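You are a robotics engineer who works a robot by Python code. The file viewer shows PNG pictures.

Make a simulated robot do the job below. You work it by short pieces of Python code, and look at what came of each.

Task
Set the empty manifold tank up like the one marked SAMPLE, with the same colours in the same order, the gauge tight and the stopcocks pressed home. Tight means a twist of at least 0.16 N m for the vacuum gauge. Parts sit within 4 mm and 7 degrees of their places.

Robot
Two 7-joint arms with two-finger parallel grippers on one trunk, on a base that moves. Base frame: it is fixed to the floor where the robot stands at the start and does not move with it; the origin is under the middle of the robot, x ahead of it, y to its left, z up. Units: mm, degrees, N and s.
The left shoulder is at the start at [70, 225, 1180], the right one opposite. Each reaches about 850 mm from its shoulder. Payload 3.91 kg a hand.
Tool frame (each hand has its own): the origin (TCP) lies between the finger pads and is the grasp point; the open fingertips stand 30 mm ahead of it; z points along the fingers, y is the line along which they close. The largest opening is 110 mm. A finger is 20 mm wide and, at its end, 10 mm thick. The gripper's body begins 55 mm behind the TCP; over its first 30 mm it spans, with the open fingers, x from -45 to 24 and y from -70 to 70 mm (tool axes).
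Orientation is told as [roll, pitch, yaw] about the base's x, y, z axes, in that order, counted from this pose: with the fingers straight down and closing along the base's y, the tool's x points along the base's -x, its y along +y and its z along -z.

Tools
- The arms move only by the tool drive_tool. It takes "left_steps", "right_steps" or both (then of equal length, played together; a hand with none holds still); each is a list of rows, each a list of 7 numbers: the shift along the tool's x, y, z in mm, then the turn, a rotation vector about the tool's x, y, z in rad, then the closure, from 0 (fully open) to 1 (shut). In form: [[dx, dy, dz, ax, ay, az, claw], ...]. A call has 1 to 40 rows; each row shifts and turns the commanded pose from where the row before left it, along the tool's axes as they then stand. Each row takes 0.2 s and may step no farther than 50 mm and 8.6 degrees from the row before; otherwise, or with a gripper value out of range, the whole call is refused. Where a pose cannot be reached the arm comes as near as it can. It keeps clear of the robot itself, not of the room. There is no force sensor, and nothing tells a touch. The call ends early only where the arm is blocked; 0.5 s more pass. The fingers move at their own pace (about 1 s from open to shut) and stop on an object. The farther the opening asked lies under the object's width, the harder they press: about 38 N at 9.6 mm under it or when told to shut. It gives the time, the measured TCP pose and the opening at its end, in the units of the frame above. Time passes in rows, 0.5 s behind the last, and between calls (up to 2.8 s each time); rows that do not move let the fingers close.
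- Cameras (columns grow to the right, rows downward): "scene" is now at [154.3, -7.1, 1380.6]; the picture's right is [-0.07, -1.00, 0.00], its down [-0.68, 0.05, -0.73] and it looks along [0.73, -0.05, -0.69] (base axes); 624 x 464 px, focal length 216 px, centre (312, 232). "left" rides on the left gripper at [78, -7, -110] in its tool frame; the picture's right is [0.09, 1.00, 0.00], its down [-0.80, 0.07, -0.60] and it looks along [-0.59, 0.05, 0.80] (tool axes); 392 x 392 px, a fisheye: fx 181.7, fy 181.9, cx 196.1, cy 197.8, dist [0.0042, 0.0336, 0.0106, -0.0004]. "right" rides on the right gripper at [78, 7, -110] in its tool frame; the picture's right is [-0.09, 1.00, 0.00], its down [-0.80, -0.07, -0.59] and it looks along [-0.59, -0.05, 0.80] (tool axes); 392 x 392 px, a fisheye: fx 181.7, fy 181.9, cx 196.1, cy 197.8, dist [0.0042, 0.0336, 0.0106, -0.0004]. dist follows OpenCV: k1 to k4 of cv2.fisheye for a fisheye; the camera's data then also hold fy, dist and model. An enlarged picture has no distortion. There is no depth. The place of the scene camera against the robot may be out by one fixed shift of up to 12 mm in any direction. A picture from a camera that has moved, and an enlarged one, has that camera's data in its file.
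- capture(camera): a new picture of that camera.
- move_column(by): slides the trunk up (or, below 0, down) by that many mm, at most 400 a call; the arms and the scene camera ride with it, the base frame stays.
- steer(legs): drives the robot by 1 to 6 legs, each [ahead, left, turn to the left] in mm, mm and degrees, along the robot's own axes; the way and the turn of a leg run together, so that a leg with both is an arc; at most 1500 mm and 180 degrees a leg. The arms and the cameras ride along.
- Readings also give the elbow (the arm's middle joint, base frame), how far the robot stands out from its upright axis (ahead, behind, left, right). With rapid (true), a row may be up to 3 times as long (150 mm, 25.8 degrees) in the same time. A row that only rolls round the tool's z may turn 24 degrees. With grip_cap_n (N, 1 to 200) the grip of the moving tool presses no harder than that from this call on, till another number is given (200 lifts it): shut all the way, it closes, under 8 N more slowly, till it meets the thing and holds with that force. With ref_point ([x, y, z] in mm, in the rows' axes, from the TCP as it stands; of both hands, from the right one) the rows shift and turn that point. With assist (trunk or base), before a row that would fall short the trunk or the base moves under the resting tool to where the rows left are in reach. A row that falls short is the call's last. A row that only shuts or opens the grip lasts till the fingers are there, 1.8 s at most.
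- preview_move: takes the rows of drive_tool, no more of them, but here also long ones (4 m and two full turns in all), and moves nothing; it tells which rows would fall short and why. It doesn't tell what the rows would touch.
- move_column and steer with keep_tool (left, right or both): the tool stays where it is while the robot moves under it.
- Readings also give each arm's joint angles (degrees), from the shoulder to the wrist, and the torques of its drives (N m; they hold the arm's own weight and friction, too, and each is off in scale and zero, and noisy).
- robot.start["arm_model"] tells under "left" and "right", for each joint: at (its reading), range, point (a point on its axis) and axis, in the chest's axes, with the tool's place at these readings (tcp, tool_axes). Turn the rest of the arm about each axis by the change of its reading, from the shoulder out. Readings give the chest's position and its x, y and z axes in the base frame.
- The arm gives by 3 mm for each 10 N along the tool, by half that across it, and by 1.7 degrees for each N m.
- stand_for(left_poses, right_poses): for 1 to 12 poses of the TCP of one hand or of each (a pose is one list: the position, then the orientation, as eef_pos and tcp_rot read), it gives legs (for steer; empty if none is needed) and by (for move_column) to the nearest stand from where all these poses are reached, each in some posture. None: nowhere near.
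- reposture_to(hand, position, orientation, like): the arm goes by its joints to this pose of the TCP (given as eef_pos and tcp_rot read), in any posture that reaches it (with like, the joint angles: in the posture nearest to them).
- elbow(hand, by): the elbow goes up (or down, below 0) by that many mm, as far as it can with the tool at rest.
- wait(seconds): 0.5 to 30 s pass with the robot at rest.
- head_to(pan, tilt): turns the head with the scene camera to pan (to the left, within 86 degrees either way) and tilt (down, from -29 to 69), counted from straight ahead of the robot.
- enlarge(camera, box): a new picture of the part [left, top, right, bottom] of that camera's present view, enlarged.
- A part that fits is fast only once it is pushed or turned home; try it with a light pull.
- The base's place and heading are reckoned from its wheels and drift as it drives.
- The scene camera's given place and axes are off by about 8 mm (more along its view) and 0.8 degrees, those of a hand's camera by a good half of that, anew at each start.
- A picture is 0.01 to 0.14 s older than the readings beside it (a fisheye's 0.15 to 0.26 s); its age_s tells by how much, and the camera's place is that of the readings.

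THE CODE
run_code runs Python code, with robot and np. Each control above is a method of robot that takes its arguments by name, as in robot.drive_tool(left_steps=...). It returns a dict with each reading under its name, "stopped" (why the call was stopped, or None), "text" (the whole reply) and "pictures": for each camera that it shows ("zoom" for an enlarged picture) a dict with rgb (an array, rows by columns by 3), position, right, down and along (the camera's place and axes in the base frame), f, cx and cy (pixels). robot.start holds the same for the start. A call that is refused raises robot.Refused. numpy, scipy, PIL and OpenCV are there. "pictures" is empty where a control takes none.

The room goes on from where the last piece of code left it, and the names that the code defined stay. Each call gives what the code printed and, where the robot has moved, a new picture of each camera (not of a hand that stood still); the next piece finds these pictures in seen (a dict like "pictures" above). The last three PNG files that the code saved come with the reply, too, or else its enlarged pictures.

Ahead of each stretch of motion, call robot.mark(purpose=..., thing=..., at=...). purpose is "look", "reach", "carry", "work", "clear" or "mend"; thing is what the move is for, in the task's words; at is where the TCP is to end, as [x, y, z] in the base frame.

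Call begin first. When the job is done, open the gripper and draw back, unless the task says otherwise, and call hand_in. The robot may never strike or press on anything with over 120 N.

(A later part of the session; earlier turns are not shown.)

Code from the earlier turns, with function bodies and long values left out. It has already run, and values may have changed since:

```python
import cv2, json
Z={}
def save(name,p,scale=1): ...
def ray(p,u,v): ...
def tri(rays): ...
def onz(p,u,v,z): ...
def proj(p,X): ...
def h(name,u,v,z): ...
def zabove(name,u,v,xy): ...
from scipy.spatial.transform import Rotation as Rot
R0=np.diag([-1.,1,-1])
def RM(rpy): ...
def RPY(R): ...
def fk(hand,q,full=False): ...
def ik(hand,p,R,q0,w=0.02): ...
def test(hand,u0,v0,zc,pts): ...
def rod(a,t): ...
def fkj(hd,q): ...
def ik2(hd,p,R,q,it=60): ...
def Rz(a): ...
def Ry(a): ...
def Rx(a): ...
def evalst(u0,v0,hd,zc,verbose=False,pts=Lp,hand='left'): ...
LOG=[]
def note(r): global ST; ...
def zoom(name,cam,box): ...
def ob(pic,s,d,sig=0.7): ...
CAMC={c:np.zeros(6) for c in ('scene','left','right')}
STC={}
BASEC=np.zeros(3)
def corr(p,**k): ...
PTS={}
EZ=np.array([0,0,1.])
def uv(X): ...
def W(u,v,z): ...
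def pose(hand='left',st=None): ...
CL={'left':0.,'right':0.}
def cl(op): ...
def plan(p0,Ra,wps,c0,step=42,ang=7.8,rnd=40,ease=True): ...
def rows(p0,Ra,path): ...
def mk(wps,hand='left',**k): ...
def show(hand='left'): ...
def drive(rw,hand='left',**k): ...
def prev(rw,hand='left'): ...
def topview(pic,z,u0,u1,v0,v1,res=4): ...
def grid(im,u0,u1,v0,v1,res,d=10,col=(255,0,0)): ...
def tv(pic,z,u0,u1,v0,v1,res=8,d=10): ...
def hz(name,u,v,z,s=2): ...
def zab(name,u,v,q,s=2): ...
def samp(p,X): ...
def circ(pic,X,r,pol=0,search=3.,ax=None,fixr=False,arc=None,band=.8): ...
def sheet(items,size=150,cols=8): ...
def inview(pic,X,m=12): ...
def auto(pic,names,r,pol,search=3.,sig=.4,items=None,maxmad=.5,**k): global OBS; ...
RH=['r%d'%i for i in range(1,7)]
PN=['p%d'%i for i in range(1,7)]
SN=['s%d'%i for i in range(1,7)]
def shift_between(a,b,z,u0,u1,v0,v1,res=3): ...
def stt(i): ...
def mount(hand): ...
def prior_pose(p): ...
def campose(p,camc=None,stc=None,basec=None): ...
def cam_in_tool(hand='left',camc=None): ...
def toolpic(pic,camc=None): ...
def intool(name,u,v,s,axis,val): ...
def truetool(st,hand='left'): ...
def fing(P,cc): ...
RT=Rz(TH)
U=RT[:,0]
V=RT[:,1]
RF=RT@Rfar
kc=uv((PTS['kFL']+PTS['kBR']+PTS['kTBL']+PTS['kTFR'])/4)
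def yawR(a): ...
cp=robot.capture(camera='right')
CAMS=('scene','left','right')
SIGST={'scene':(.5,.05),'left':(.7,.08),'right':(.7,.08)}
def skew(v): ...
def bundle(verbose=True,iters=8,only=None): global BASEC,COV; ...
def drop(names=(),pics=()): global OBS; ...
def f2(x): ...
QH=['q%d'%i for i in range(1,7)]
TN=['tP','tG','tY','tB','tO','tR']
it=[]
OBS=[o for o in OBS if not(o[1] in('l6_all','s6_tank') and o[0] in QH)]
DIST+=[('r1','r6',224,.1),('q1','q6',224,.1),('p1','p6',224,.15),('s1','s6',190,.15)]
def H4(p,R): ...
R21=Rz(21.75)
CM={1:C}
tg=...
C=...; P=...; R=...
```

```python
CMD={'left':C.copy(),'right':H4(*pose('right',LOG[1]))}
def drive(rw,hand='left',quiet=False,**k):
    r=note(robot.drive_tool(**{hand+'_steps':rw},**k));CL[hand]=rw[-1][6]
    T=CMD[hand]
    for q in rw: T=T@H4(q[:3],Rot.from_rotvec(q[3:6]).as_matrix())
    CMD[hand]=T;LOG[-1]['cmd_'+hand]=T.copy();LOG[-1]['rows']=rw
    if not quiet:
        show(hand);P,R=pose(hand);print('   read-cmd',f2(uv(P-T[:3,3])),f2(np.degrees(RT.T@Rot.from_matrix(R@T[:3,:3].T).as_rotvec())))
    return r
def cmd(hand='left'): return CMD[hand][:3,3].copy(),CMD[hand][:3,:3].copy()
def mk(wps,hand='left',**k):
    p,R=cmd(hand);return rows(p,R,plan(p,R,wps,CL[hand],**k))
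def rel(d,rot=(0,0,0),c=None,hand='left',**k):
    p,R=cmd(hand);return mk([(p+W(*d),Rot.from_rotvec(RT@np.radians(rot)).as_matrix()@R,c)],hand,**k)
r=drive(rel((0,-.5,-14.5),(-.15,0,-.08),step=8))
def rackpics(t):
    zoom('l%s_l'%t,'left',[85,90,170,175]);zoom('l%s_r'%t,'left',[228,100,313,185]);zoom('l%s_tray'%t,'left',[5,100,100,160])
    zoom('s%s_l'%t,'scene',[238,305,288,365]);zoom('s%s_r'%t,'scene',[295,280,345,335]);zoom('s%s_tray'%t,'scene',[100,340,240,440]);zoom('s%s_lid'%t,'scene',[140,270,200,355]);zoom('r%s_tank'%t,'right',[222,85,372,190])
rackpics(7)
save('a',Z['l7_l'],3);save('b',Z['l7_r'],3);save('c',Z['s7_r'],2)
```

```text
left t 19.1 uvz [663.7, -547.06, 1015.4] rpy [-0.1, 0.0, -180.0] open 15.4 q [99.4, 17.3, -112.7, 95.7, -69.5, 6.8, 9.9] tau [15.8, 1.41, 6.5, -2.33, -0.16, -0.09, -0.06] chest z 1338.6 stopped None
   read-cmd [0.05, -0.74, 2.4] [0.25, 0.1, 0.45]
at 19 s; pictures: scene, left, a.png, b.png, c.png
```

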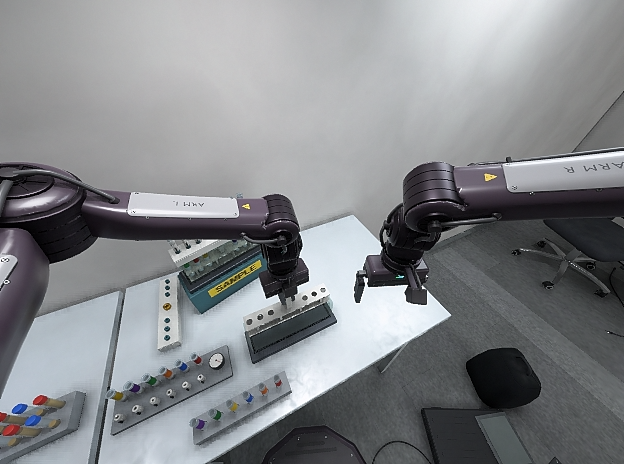

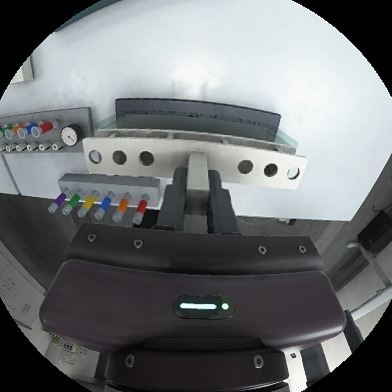

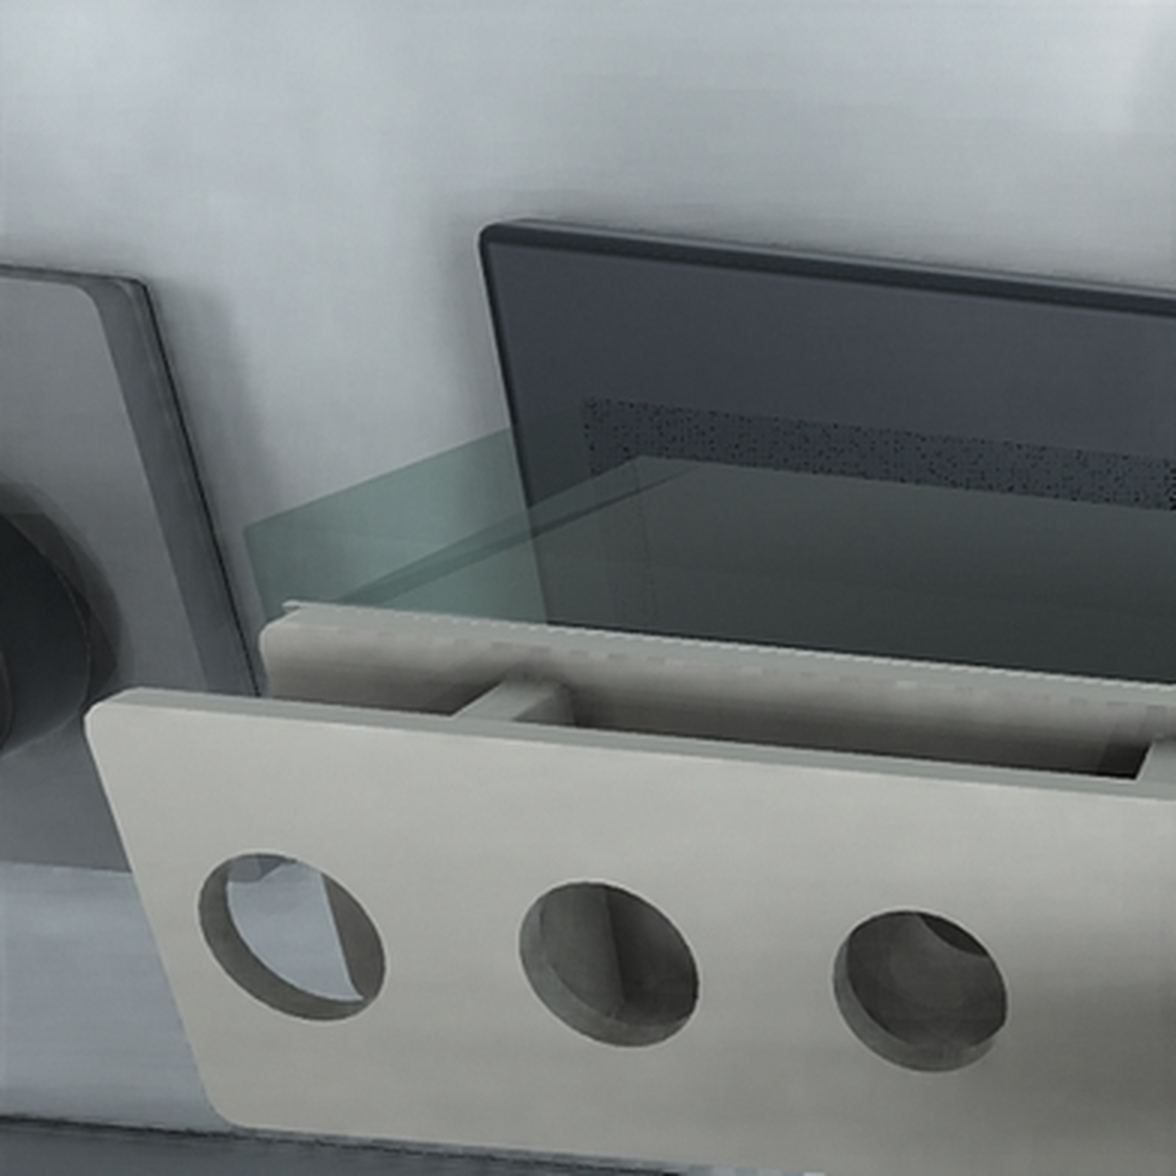

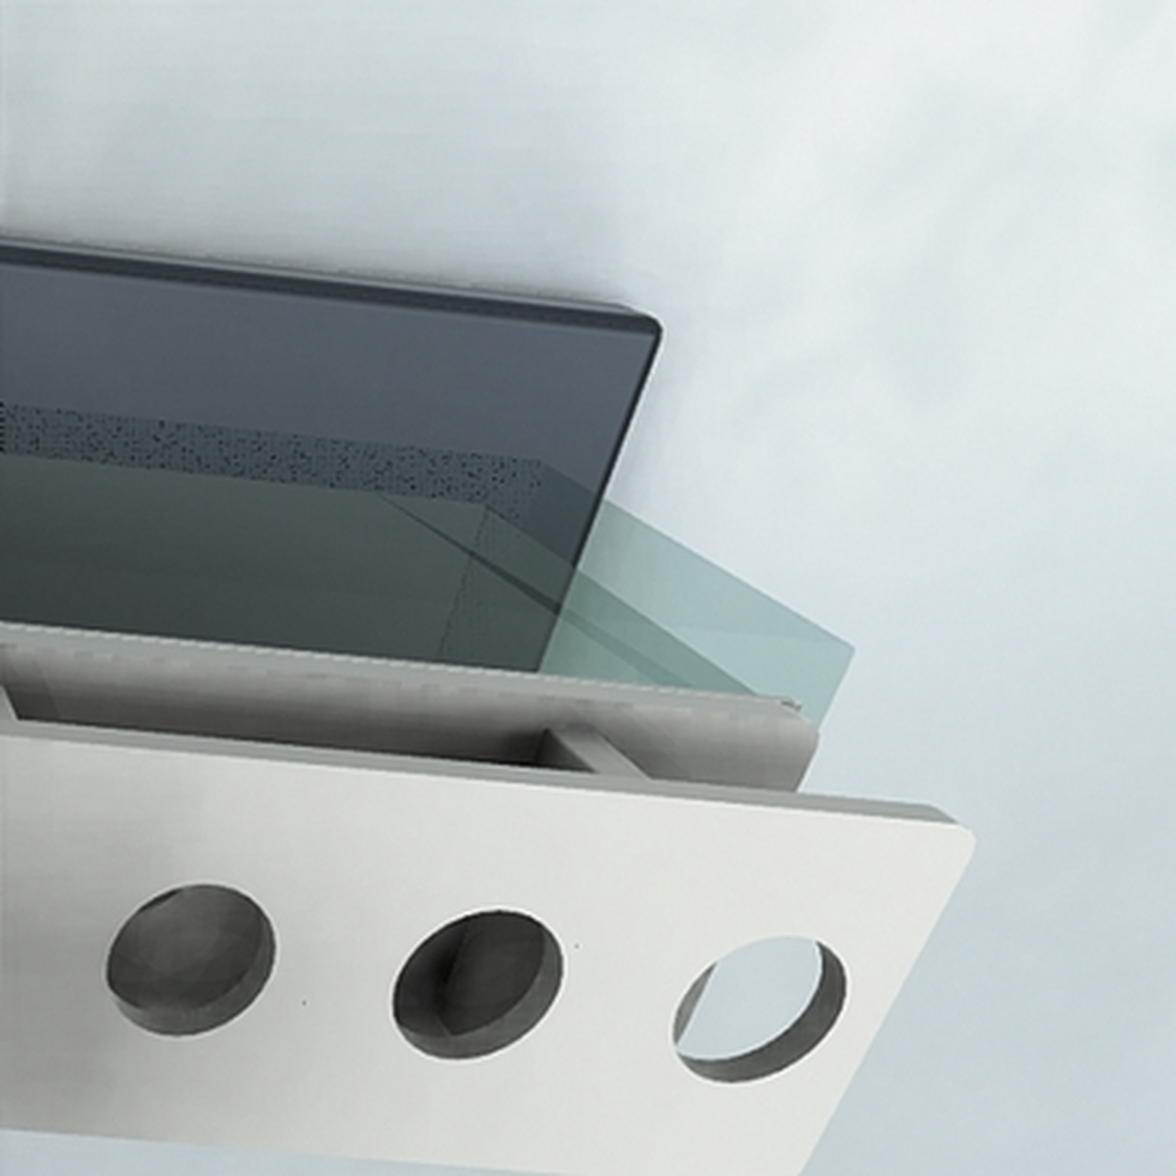

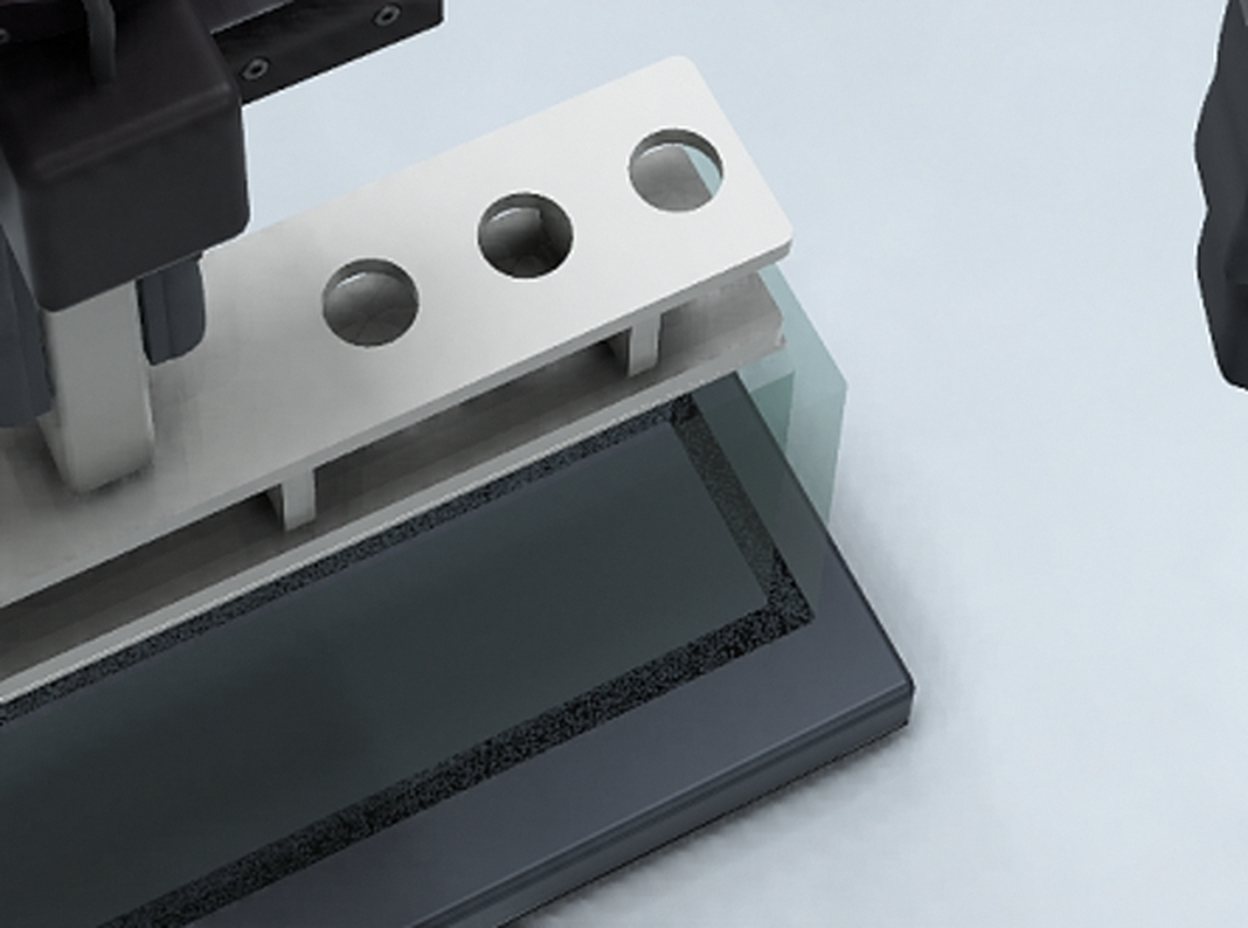

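```python
def patch(pic,X,half,res):
    p=corr(pic);n=int(2*half*res);t=(np.arange(n)+.5)/res-half
    G=X+t[:,None,None]*U+t[None,:,None]*V;a,ok=samp(p,G);return a.mean(-1).astype(np.float32),ok.all()
def track(n,ref,pic,half=5,search=3,sig=.4,add=True,minc=.85):
    global OBS
    o=[q for q in OBS if q[0]==n and q[1]==ref]
    X=onz(corr(ref),o[0][2],o[0][3],PTS[n][2]) if o else PTS[n]
    p=corr(pic);res=max(2,2*p['f']/np.linalg.norm(X-p['position']));res=float(int(min(res,10)))
    A,k1=patch(ref,X,half,res);B,k2=patch(pic,X,half+search,res)
    if not k1 or not inview(pic,X):return None
    m=cv2.matchTemplate(B,A,cv2.TM_CCOEFF_NORMED);i,j=np.unravel_index(m.argmax(),m.shape)
    if m[i,j]<minc or i in(0,m.shape[0]-1) or j in(0,m.shape[1]-1):print('no track',n,pic,round(float(m[i,j]),2));return None
    sub=lambda a,b,c:.5*(a-c)/(a-2*b+c)
    d=(np.array([i+sub(*m[i-1:i+2,j]),j+sub(*m[i,j-1:j+2])])-(m.shape[0]-1)/2)/res
    q=proj(p,X+d[0]*U+d[1]*V)
    if add:OBS=[o for o in OBS if not(o[0]==n and o[1]==pic)]+[(n,pic,q[0],q[1],sig)]
    return f2(d),round(float(m[i,j]),2)
ob('l6_l',3,dict(kTBL=(302,483),kBL=(612,369)),.6);ob('l7_l',3,dict(kTBL=(243,528),kBL=(581,398)),.6);ob('l7_r',3,dict(kTBR=(855,649),kBR=(544,460)),.6)
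ob('s6_r',2,dict(kTFR=(847.5,384),kFR=(813,618)),.5);ob('s7_r',2,dict(kTFR=(847.5,384),kFR=(813,618)),.5)
WH=['w%d'%i for i in range(1,7)]
for a,b in zip(QH,WH):PTS[b]=PTS[a]+W(.5,-.5,-15)
it=[]
for pic in ['l7_l','l7_r','s7_l','s7_r']: auto(pic,WH,8.5,1,3,items=it,sig=.25)
for pic in ['l7_tray','s7_tray']: auto(pic,SN,2.4,1,3,items=it,sig=.4)
auto('s7_lid',PN,2.5,1,3,items=it,sig=.4)
print(track('kTBR','l7_r','l6_r',4))
DIST+=[('w1','w6',224,.1)]
bundle()
for n in WH+['kFL','kFR','kBL','kBR','kTFR','kTBL','kTBR']:print(n,f2(uv(PTS[n])))
P,R=truetool(6);print(f2(uv(P)),f2(RPY(RT.T@R)),f2(uv(P-cmd()[0])))
print('rack',f2(uv(np.mean([PTS[n] for n in WH],0))),'tank',f2(uv(PTS['kTFR']+PTS['kTBL'])/2))
print(hz('l7_l',285,603,913.3,3),hz('l7_r',800,703,912.8,3),hz('s7_r',787,343,912.8))
```

```text
([1.4, -0.76], 0.99)
('scene', [-6.75, 7.14, 6.93, -0.29, -0.11, -0.13]) ('left', [-0.2, -2.51, 1.36, 0.32, -0.04, -0.18]) ('right', [6.97, -1.33, -8.68, -0.14, -0.01, 0.12])
l7_l 5 rms 0.33 worst kTBL [-0.9 -0.5] stc [0.8, -0.03, -0.44, 0.08, -0.07, -0.04]
l7_r 5 rms 0.33 worst kTBR [ 0.8 -0.6] stc [0.8, -0.03, -0.44, 0.08, -0.07, -0.04]
s7_r 5 rms 0.13 worst kFR [0.2 0.3] stc [-0.3, -0.2, -0.17, 0.0, 0.03, -0.02]
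s7_l 3 rms 0.08 worst w1 [-0.1 -0.1] stc [-0.3, -0.2, -0.17, 0.0, 0.03, -0.02]
l7_tray 5 rms 0.22 worst s6 [-0.4 -0.1] stc [0.8, -0.03, -0.44, 0.08, -0.07, -0.04]
s7_tray 6 rms 0.09 worst s5 [0.1 0.1] stc [-0.3, -0.2, -0.17, 0.0, 0.03, -0.02]
s7_lid 6 rms 0.05 worst p1 [0.1 0. ] stc [-0.3, -0.2, -0.17, 0.0, 0.03, -0.02]
w1 [665.22, -434.06, 954.6]
w2 [665.11, -464.06, 954.38]
w3 [665.02, -494.08, 954.19]
w4 [664.65, -598.11, 953.69]
w5 [664.56, -628.1, 953.53]
w6 [664.47, -658.08, 953.34]
kFL [635.07, -413.42, 816.75]
kFR [633.69, -678.54, 816.47]
kBL [692.24, -413.44, 816.38]
kBR [690.87, -678.54, 816.04]
kTFR [633.86, -679.21, 910.45]
kTBL [692.05, -413.76, 910.72]
kTBR [690.75, -678.66, 910.71]
[663.01, -546.67, 1015.1] [-0.36, 0.08, 179.83] [-0.64, -0.34, 2.1]
rack [664.84, -546.08, 953.96] tank [662.96, -546.48, 910.58]
[ 685.3 -417.9  913.3] [ 684.5 -673.7  912.8] [ 644.9 -672.5  912.8]
at 19 s; pictures: none, as the robot has not moved
```

```python
r=drive(rel((-1.8,-.2,-1.0),(-.15,0,-.05),step=8))
def rackmeas(t,prevn,newn,dd,ref):
    rackpics(t)
    for a,b in zip(prevn,newn):PTS[b]=PTS[a]+W(*dd)
    for pic in ['l%s_l','l%s_r','s%s_l','s%s_r']: auto(pic%t,newn,8.5,1,3,sig=.25)
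    for pic in ['l%s_tray','s%s_tray']: auto(pic%t,SN,2.4,1,3,sig=.4)
    auto('s%s_lid'%t,PN,2.5,1,3,sig=.4)
    for n,k in [('kTBR','l%s_r'),('kTBL','l%s_l'),('kTFR','s%s_r')]:print(track(n,k%ref,k%t,3))
    DIST.append((newn[0],newn[-1],224,.1));bundle(verbose=False)
    a,b=uv(PTS[newn[0]]),uv(PTS[newn[-1]]);print('rack',f2((a+b)/2),'left-right',f2(a-b),'tank',f2(uv(PTS['kTFR']+PTS['kTBL'])/2),f2(uv(PTS['kTBL']-PTS['kTBR'])))
    P,R=truetool(len(LOG)-1);print('true',f2(uv(P)),f2(RPY(RT.T@R)),'true-cmd',f2(uv(P-cmd()[0])))
XH=['x%d'%i for i in range(1,7)]
rackmeas(8,WH,XH,(-1.5,0,-1),7)
```

```text
left t 19.7 uvz [661.78, -546.72, 1013.6] rpy [0.2, 0.2, 179.7] open 15.4 q [99.2, 17.4, -112.7, 96.2, -69.1, 6.3, 9.9] tau [15.37, 0.69, 6.7, -2.68, -0.23, 0.11, -0.02] chest z 1338.6 stopped None
   read-cmd [-0.06, -0.2, 1.6] [0.1, -0.1, 0.2]
([-0.07, 0.84], 0.99)
([-0.73, 0.93], 0.98)
([-0.11, 0.19], 0.99)
rack [663.29, -546.53, 952.0] left-right [2.69, 224.01, -1.43] tank [662.87, -546.4, 910.52] [1.38, 264.64, 0.06]
true [661.38, -546.53, 1013.13] [0.26, 0.13, 179.34] true-cmd [-0.47, -0.01, 1.13]
at 20 s; pictures: scene, 101_zoom.png, 102_zoom.png, 103_zoom.png
```

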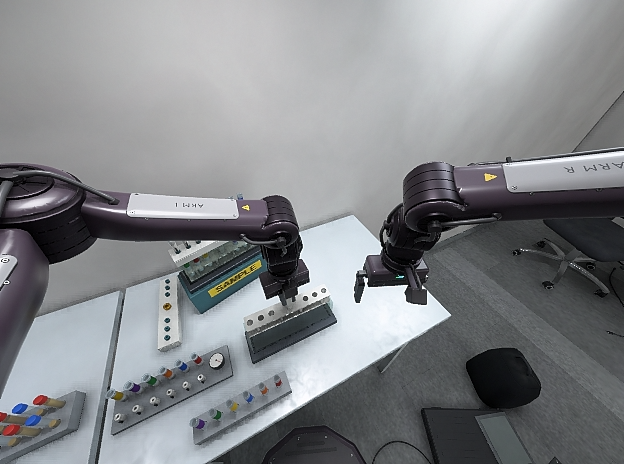

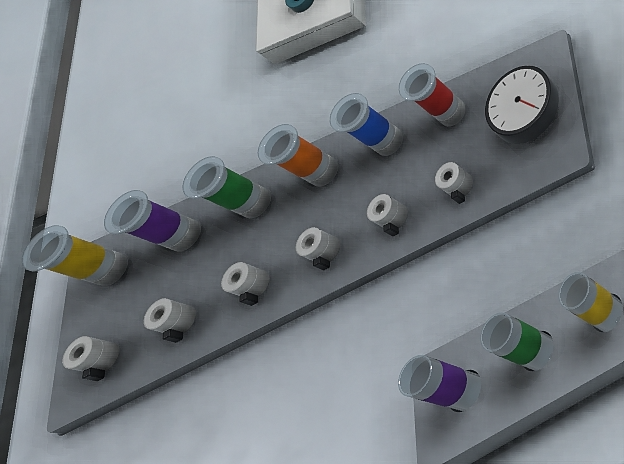

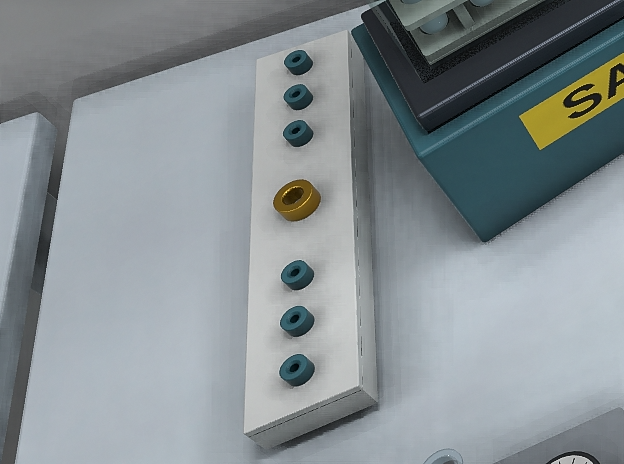

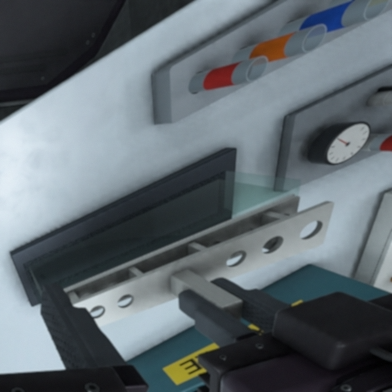

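```python
r=drive(rel((-.2,0,-12),(0,0,0.05),step=4))
YH=['y%d'%i for i in range(1,7)]
rackmeas(9,XH,YH,(0,0,-11),8)
save('a',Z['l9_l'],2);save('b',Z['s9_r'],1.5);save('c',Z['s9_l'],1.5)
```

```text
left t 21.2 uvz [662.1, -545.66, 1003.0] rpy [0.1, 0.0, 179.8] open 15.4 q [97.9, 17.0, -113.4, 95.1, -68.2, 5.4, 9.5] tau [15.63, 0.99, 6.3, -2.54, 0.04, -0.18, -0.18] chest z 1338.6 stopped None
   read-cmd [0.45, 0.86, 3.0] [0.2, 0.1, 0.25]
([-1.25, 0.7], 1.0)
([0.2, -1.4], 0.93)
([-0.09, 0.16], 1.0)
rack [663.08, -546.34, 940.83] left-right [1.63, 223.97, -0.0] tank [662.64, -546.13, 910.63] [1.49, 264.63, -0.14]
true [661.29, -546.59, 1001.86] [-0.03, -0.07, 179.63] true-cmd [-0.36, -0.07, 1.85]
at 21 s; pictures: scene, left, a.png, b.png, c.png
```

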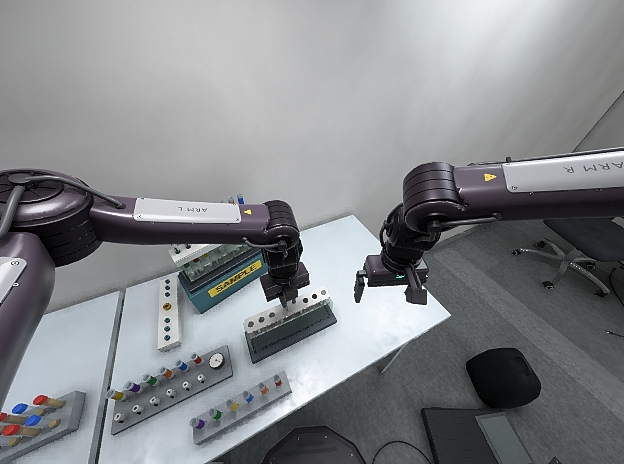

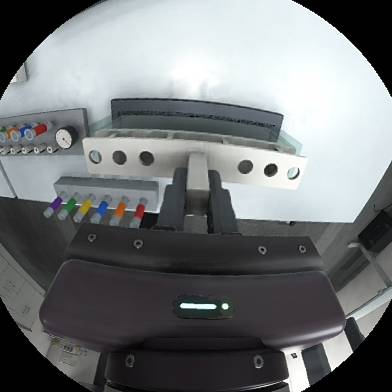

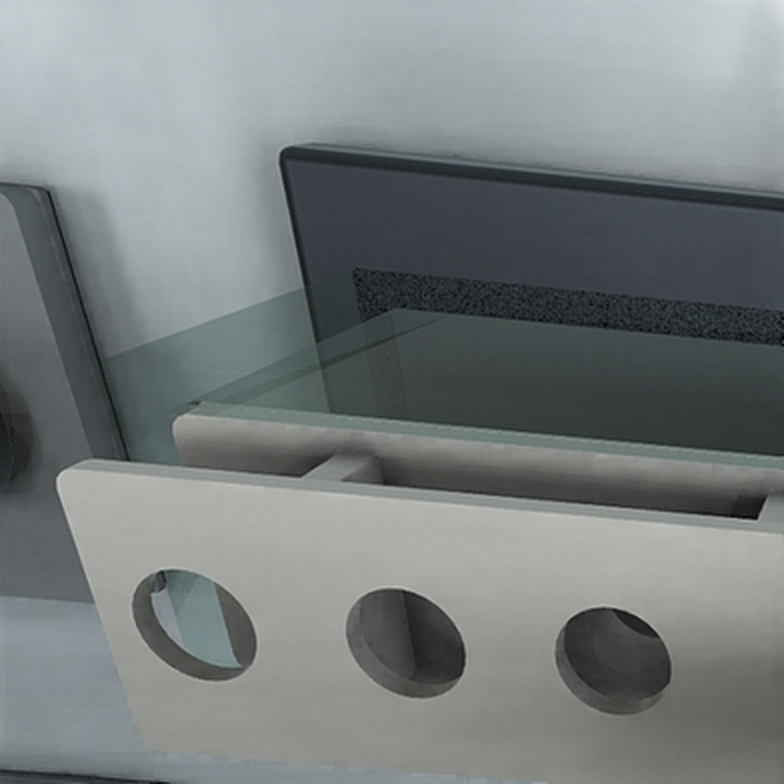

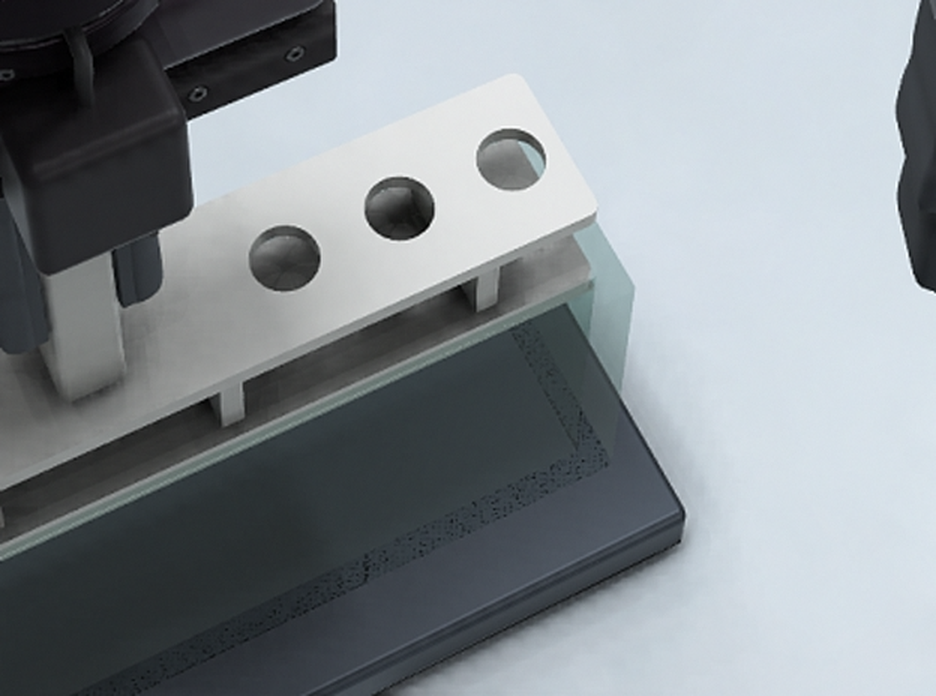

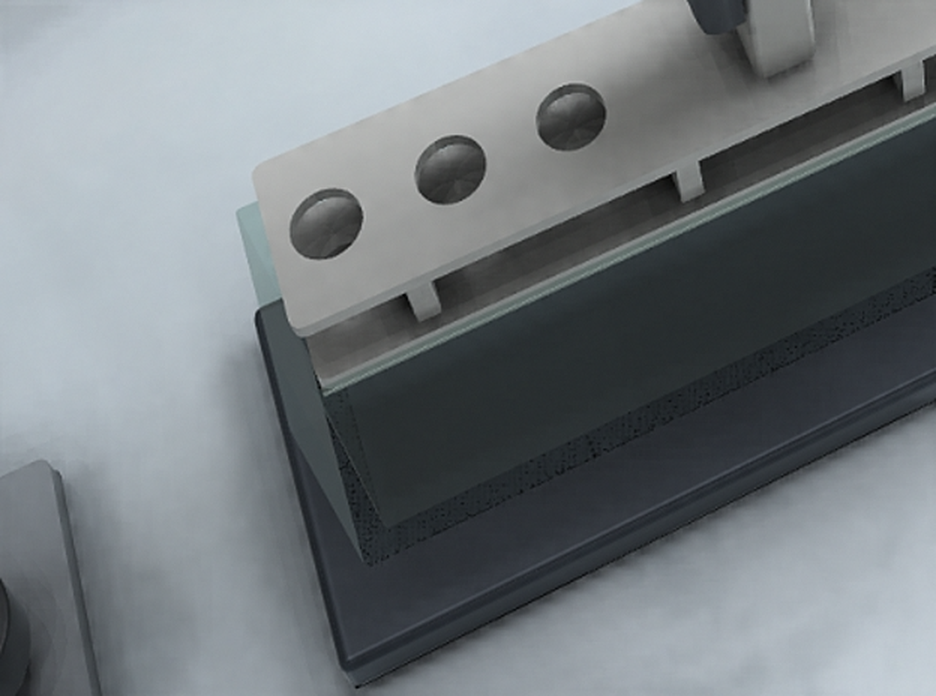

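```python
p,R=cmd()
r=drive(mk([(p+W(-.3,0,-24),None,None)],step=12,ease=False)+[[0,0,4,0,0,0,1.]]*3+[[0,0,12,0,0,0,1.]]*3+[[0,0,7,0,0,0,1.],[0,0,3,0,0,0,1.]])
t=10
zoom('l10_l','left',[85,90,170,175]);zoom('l10_r','left',[228,100,313,185]);zoom('s10_l','scene',[238,305,288,365]);zoom('s10_r','scene',[295,280,345,335])
for a in YH:
    X=PTS[a]+W(0,0,-82)
    out=[]
    for pic in ['l10_l','l10_r','s10_l','s10_r']:
        if inview(pic,X):
            c=circ(pic,X,8.5,1,3)
            if c: out.append((pic,f2(uv(c['X'])),round(c['r'],2)))
    print(out)
save('a',Z['l10_l'],2);save('b',Z['s10_r'],1.5);save('c',Z['s10_l'],1.5)
```

```text
left t 23.8 uvz [660.33, -548.18, 919.2] rpy [0.1, 0.1, 179.7] open 15.4 q [90.1, 13.3, -119.3, 88.1, -60.6, 0.7, 6.7] tau [15.84, 0.41, 6.74, -1.67, 0.5, -0.09, -0.14] chest z 1333.4 stopped None
   read-cmd [-1.12, -1.35, 1.2] [0.2, 0.0, 0.15]
[('l10_l', [663.02, -435.38, 858.83], np.float64(8.41)), ('s10_l', [662.68, -434.32, 858.83], np.float64(8.43))]
[('l10_l', [662.74, -465.23, 858.81], np.float64(8.41)), ('s10_l', [662.44, -464.32, 858.81], np.float64(8.43))]
[('l10_l', [662.46, -495.07, 858.79], np.float64(8.4)), ('s10_l', [662.18, -494.32, 858.79], np.float64(8.44))]
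[('l10_r', [661.45, -598.53, 858.9], np.float64(8.41)), ('s10_r', [661.29, -598.14, 858.9], np.float64(8.41))]
[('l10_r', [661.15, -628.35, 858.87], np.float64(8.39)), ('s10_r', [661.06, -628.11, 858.87], np.float64(8.4))]
[('l10_r', [660.88, -658.19, 858.83], np.float64(8.39)), ('s10_r', [660.81, -658.06, 858.83], np.float64(8.41))]
at 24 s; pictures: scene, left, a.png, b.png, c.png
```

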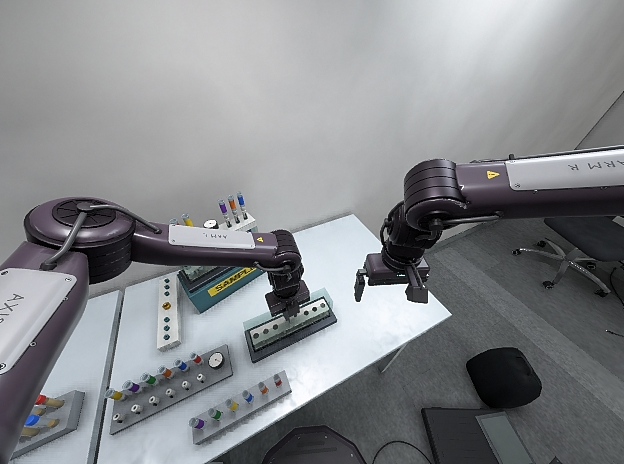

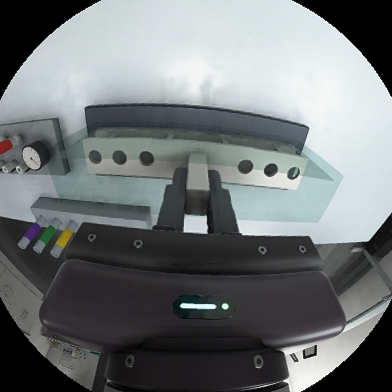

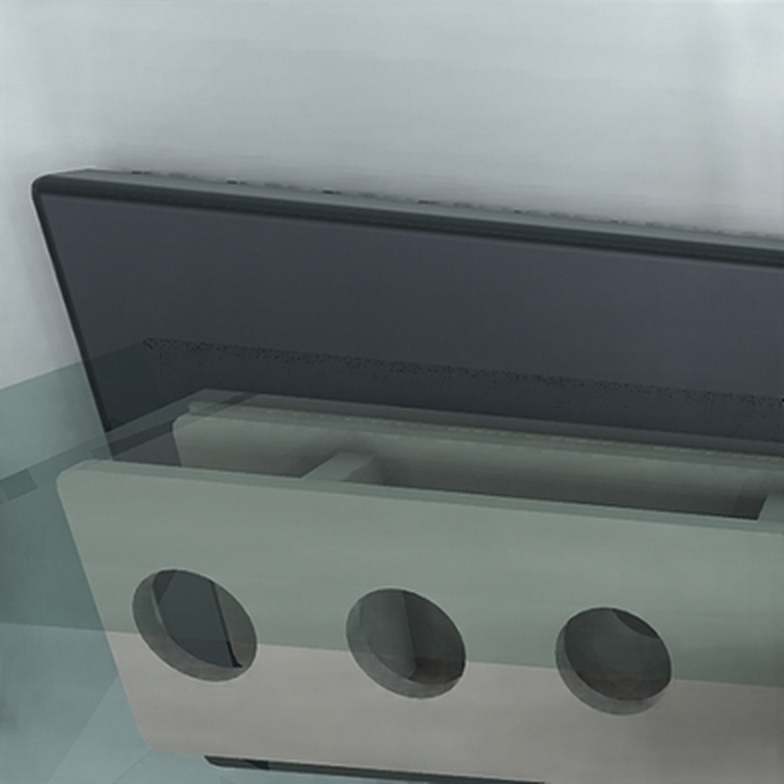

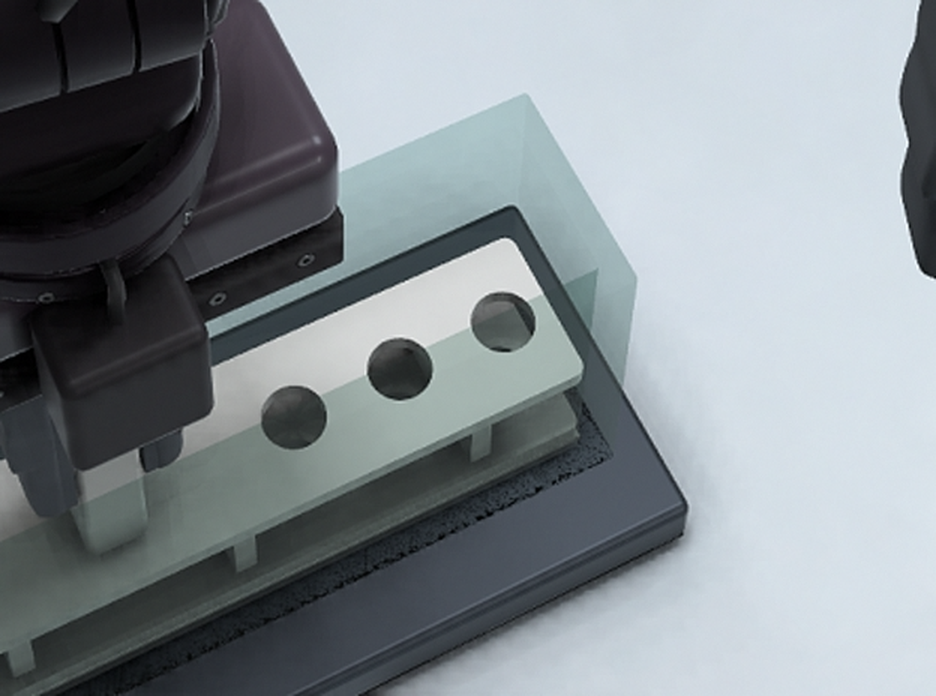

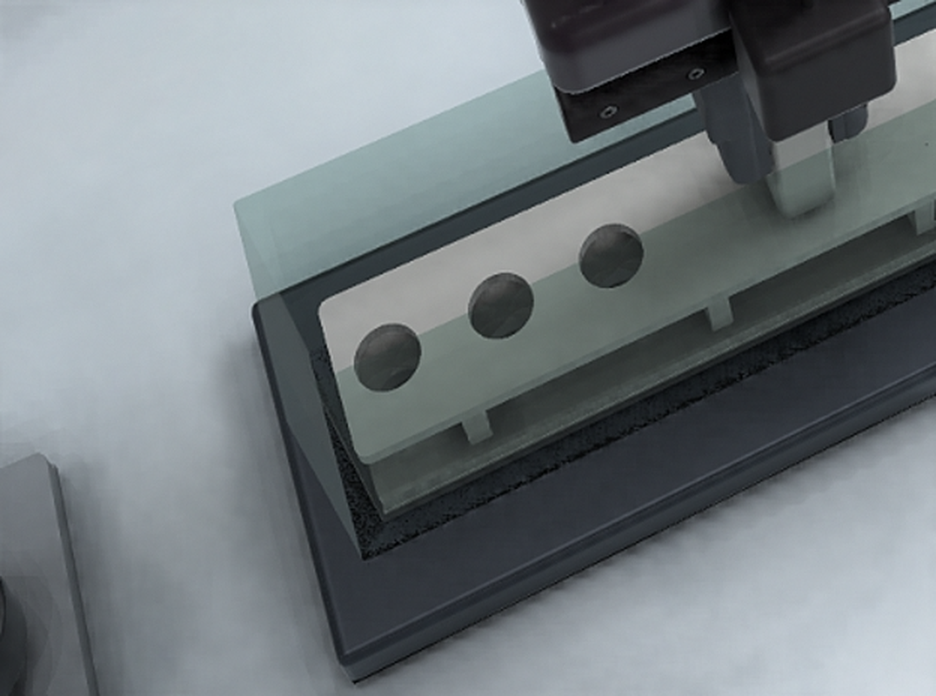

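```python
r=drive(rel((.4,0,-4.5),step=3))
zoom('s11_l','scene',[238,305,288,365]);zoom('s11_r','scene',[295,280,345,335]);zoom('l11_l','left',[85,90,170,175]);zoom('l11_r','left',[228,100,313,185])
for a in (YH[0],YH[5]):
    X=PTS[a]+W(0,0,-85)
    rs=[]
    for pic in ['l11_l','l11_r','s11_l','s11_r']:
        if inview(pic,X):
            c=circ(pic,X,8.5,1,3);rs.append(ray(c['pic'],*c['px']))
    print(uv(tri(rs)[0]))
for n in TN+['g']:print(n,f2(uv(PTS[n])))
# tube geometry from the first, low view
q=uv(PTS['tP'])
print([round(zab('tray',u,v,q)[2],1) for u,v in [(1080,430),(1078,483),(1076,584),(1074,637)]])
it=[(n,circ('s1_tubes',PTS[n],7.8,0,1)) for n in TN]+[(n,circ('l6_tubes',PTS[n],7.8,0,1.5)) for n in TN]
save('a',sheet([(n+' %.2f'%c['r'],c) for n,c in it if c],150,6))
A=hz('plinth',370,884,800.4);zt=zab('plinth',342,574,A)[2];cen=(hz('plinth',1070,218,zt)+hz('plinth',147,405,zt))/2;zl=zab('sample_top',598,604,cen)[2]
q=hz('sample_top',751,557,zl);print('sample: lid',zl-zt,'rack plate',zab('plinth',756,72,q)[2]-zt,'band bottom',zab('plinth',755,28,q)[2]-zt)
```

```text
left t 24.4 uvz [660.33, -548.18, 918.9] rpy [0.1, 0.1, 179.7] open 15.4 q [90.0, 13.2, -119.3, 87.7, -60.6, 0.8, 6.5] tau [13.55, -0.92, 4.96, -2.74, 1.09, -0.4, -0.19] chest z 1335.3 stopped None
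   read-cmd [-1.52, -1.35, 5.4] [0.2, 0.0, 0.15]
[ 662.7 -434.5  857.7]
[ 660.9 -658.1  858.5]
tP [525.96, -264.79, 905.04]
tG [525.89, -302.65, 904.35]
tY [525.41, -340.68, 904.11]
tB [525.53, -378.67, 904.22]
tO [524.93, -416.54, 904.35]
tR [524.84, -454.79, 904.67]
g [654.94, -313.93, 845.13]
[np.float64(905.0), np.float64(887.8), np.float64(853.3), np.float64(834.1)]
sample: lid 139.93938420596214 rack plate 60.271012743826304 band bottom 73.85074909815057
at 24 s; pictures: scene, a.png
```

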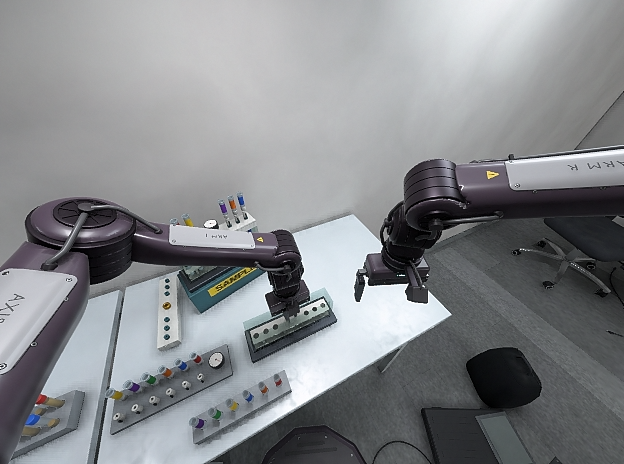

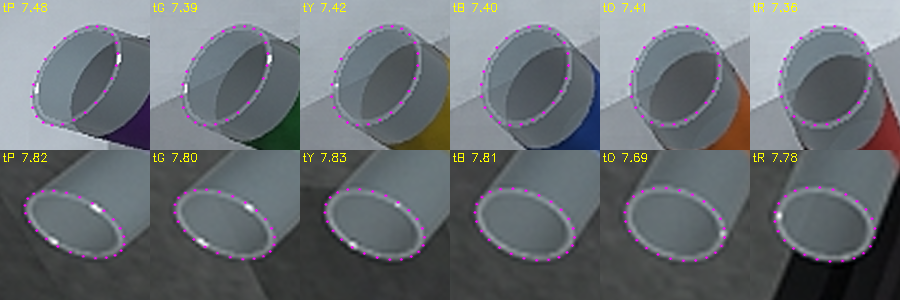

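```python
def drive2(lw,rw_,**k):
    n=max(len(lw),len(rw_));lw=lw+[[0]*6+[lw[-1][6]]]*(n-len(lw));rw_=rw_+[[0]*6+[rw_[-1][6]]]*(n-len(rw_))
    r=note(robot.drive_tool(left_steps=lw,right_steps=rw_,**k))
    for hd,w in(('left',lw),('right',rw_)):
        T=CMD[hd]
        for q in w:T=T@H4(q[:3],Rot.from_rotvec(q[3:6]).as_matrix())
        CMD[hd]=T;CL[hd]=w[-1][6];LOG[-1]['cmd_'+hd]=T.copy();show(hd);print('   read-cmd',f2(uv(pose(hd)[0]-T[:3,3])))
    return r
ERR=np.array([-.7,-.3,1.7])
RS=yawR(-90)
TUBE={n[1]:uv(PTS[n]) for n in TN}
tgt=np.r_[TUBE['R'][:2],904.4+30+8]-ERR
robot.mark(purpose='clear',thing='tube rack',at=W(661,-547,975).tolist())
r=drive([[0,0,0,0,0,0,cl(30)]])
p,R=cmd();q=uv(p)
lw=mk([(W(q[0],q[1],985),None,None),(W(tgt[0],tgt[1],975),RS,cl(32)),(W(*tgt),RS,cl(32))],step=35,ang=8.2,rnd=25)
pR,RRt=cmd('right');rr=mk([(pR+W(-70,-90,0),None,None)],'right',step=20)
prev(lw+[[0,0,20,0,0,0,.7]]);prev(rr,'right')
```

```text
left t 25.5 uvz [660.89, -547.87, 916.0] rpy [0.1, 0.1, 179.7] open 30.8 q [89.6, 13.0, -119.5, 87.3, -60.4, 0.7, 6.4] tau [15.68, 0.42, 5.49, -2.21, -0.17, 0.11, -0.13] chest z 1335.5 stopped None
   read-cmd [-0.96, -1.04, 2.5] [0.2, 0.0, 0.15]
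18 rows: every row is in reach
8 rows: every row is in reach
at 26 s; pictures: scene, left
```

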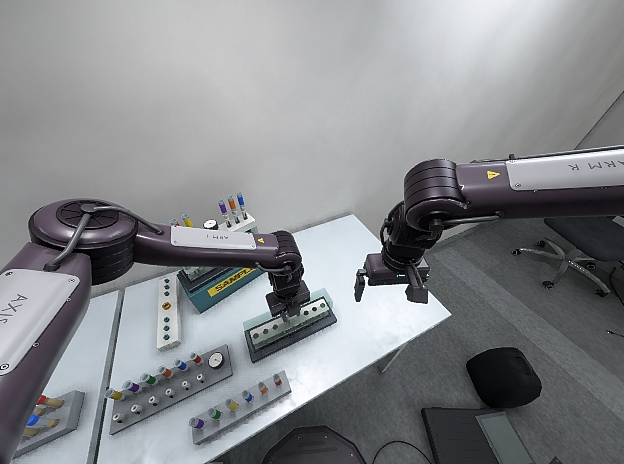

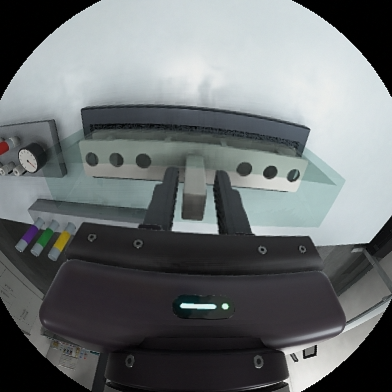

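```python
zoom('s12_l','scene',[238,305,288,365]);zoom('s12_r','scene',[295,280,345,335]);zoom('l12_l','left',[80,90,165,175]);zoom('l12_r','left',[228,100,313,185]);zoom('s12_tray','scene',[100,340,240,440]);zoom('s12_lid','scene',[140,270,200,355]);zoom('r12_tank','right',[222,85,372,190])
HH=['h%d'%i for i in range(1,7)]
for a,b in zip(YH,HH):PTS[b]=PTS[a]+W(-1,0,-82.5)
for pic in ['l12_l','l12_r','s12_l','s12_r']: auto(pic,HH,8.45,1,3,sig=.25)
auto('s12_tray',SN,2.4,1,3,sig=.4);auto('s12_lid',PN,2.5,1,3,sig=.4);print(track('kTFR','s9_r','s12_r',3))
DIST.append(('h1','h6',224,.1));bundle()
for n in HH:print(n,f2(uv(PTS[n])))
robot.mark(purpose='reach',thing='red tube',at=W(*TUBE['R'][:2],923).tolist())
r=drive2(lw,rr)
```

```text
([-0.22, 0.15], 1.0)
('scene', [-7.81, 6.89, 6.39, -0.34, -0.03, -0.09]) ('left', [-0.02, -2.37, 1.29, 0.38, -0.09, -0.12]) ('right', [7.5, -1.76, -9.26, -0.11, -0.05, 0.18])
l12_l 3 rms 0.03 worst h3 [0.1 0. ] stc [1.41, -0.34, 0.33, 0.01, 0.07, -0.01]
l12_r 3 rms 0.03 worst h6 [ 0. -0.] stc [1.41, -0.34, 0.33, 0.01, 0.07, -0.01]
s12_l 3 rms 0.05 worst h3 [-0.1 -0. ] stc [-0.14, -0.14, -0.04, 0.01, 0.02, -0.01]
s12_r 4 rms 0.06 worst kTFR [-0.  -0.1] stc [-0.14, -0.14, -0.04, 0.01, 0.02, -0.01]
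s12_tray 6 rms 0.13 worst s3 [ 0.2 -0.3] stc [-0.14, -0.14, -0.04, 0.01, 0.02, -0.01]
s12_lid 6 rms 0.06 worst p2 [ 0.1 -0.1] stc [-0.14, -0.14, -0.04, 0.01, 0.02, -0.01]
h1 [662.71, -434.15, 858.4]
h2 [662.47, -464.18, 858.41]
h3 [662.23, -494.19, 858.39]
h4 [661.35, -598.12, 858.47]
h5 [661.11, -628.09, 858.48]
h6 [660.85, -658.11, 858.4]
left t 30.2 uvz [525.47, -454.33, 941.6] rpy [0.0, 0.3, -90.0] open 31.6 q [87.7, 25.4, -116.6, 122.7, -67.6, -16.4, 116.8] tau [11.3, 0.67, 4.79, 0.68, -0.2, 0.14, -0.11] chest z 1335.0 stopped None
   read-cmd [-0.07, 0.16, 0.9]
right t 30.2 uvz [454.58, -825.72, 1100.5] rpy [-0.0, 0.1, -22.2] open 110.2 q [136.1, 66.6, -135.8, 127.9, -77.9, 11.6, 145.6] tau [10.22, -5.38, 7.25, -1.38, -0.19, -0.01, -0.16] chest z 1335.0 stopped None
   read-cmd [-0.95, 0.89, 1.4]
at 30 s; pictures: scene, right, left, 135_zoom.png, 136_zoom.png, 137_zoom.png
```

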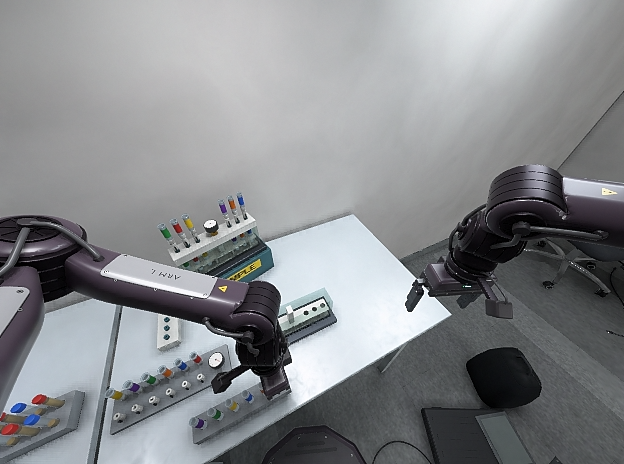

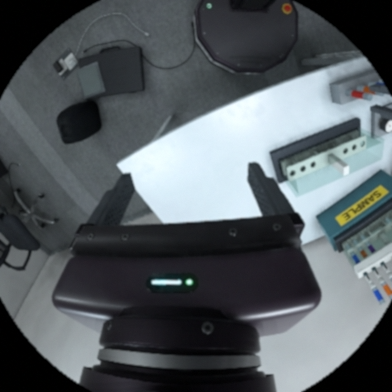

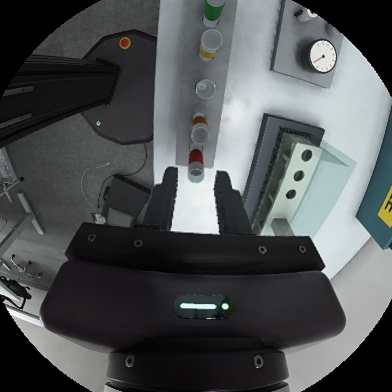

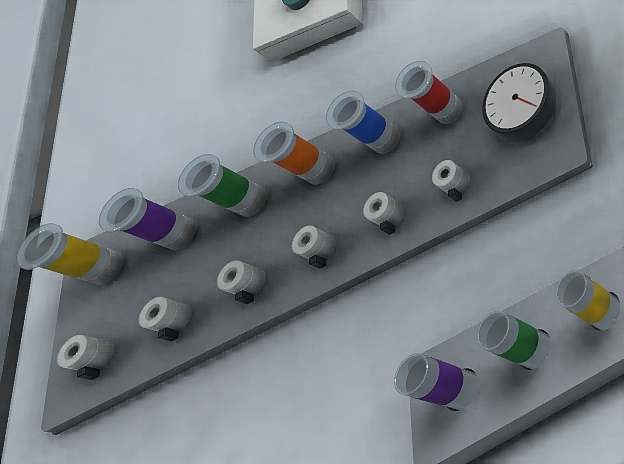

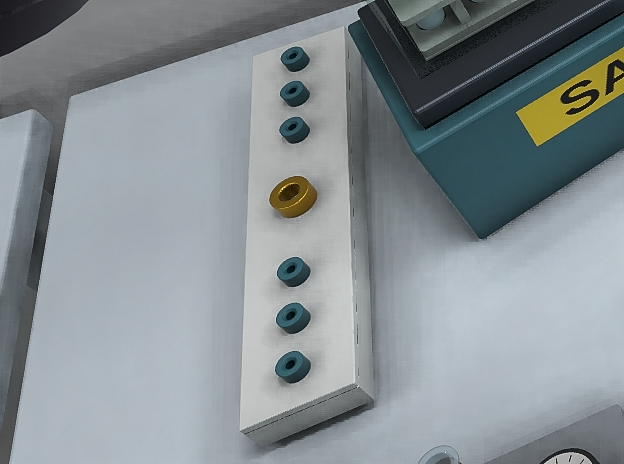

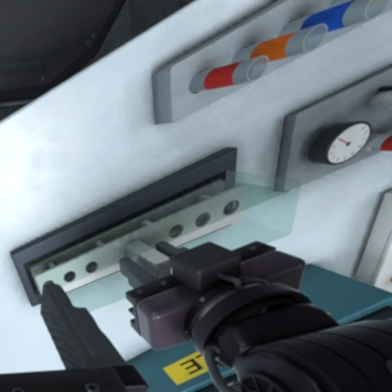

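```python
FULL={}
def full(cam):
    k=(cam,len(LOG)-1)
    if k not in FULL:
        p=dict(robot.capture(camera=cam)['pictures'][cam]);p['cam']=cam;p['st']=len(LOG)-1;FULL[k]=p
    return FULL[k]
def look(tag,cam,Xs,minhalf=None,pad=8):
    Xs=np.atleast_2d(Xs);p=corr(full(cam));q=proj(p,Xs);H,Wd=p['rgb'].shape[:2]
    c=(q.min(0)+q.max(0))/2;h=(q.max(0)-q.min(0))/2+pad
    m=np.array([Wd,H])/12 if minhalf is None else np.array([Wd,H])/Wd*minhalf
    h=np.maximum(h,m);c=np.clip(c,h,np.array([Wd,H])-h)
    name='%s%d_%s'%(cam[0],len(LOG)-1,tag);zoom(name,cam,[*(c-h),*(c+h)]);return name
a=look('t','left',[PTS['tR'],PTS['tO'],PTS['tB']]);b=look('t2','left',[PTS['tY'],PTS['tG']],pad=14);c=look('h','left',[PTS[n] for n in HH[:3]],pad=12);d=look('g','left',[PTS['g'],PTS['s6']],pad=16)
save('a',Z[a],2);save('b',Z[b],2);save('c',Z[d],2)
it=[]
for n in ['tR','tO','tB']:
    cc=circ(a,PTS[n],7.7,0,3);it.append((n+' %.2f'%cc['r'],cc));print(n,f2(uv(cc['X']-PTS[n])),cc['r'],cc['mad'])
for n in HH[:3]:
    cc=circ(c,PTS[n],8.45,1,3);it.append((n+' %.2f'%cc['r'],cc));print(n,f2(uv(cc['X']-PTS[n])),cc['r'],cc['mad'])
save('b',sheet(it,200,6))
```

```text
tR [-0.22, -0.48, 0.0] 7.668901044116612 0.11148358108179392
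tO [-0.05, -0.77, 0.0] 7.694341820198536 0.08301751012969731
tB [-0.44, -0.5, 0.0] 7.691356637047339 0.15884332617642616
h1 [-0.61, -0.1, 0.0] 8.409724631010274 0.04229372187162458
h2 [-0.59, 0.03, 0.0] 8.407345518803352 0.035206187625526644
h3 [-0.53, 0.12, 0.0] 8.407392631064655 0.0401835910363904
at 30 s; pictures: a.png, c.png, b.png
```

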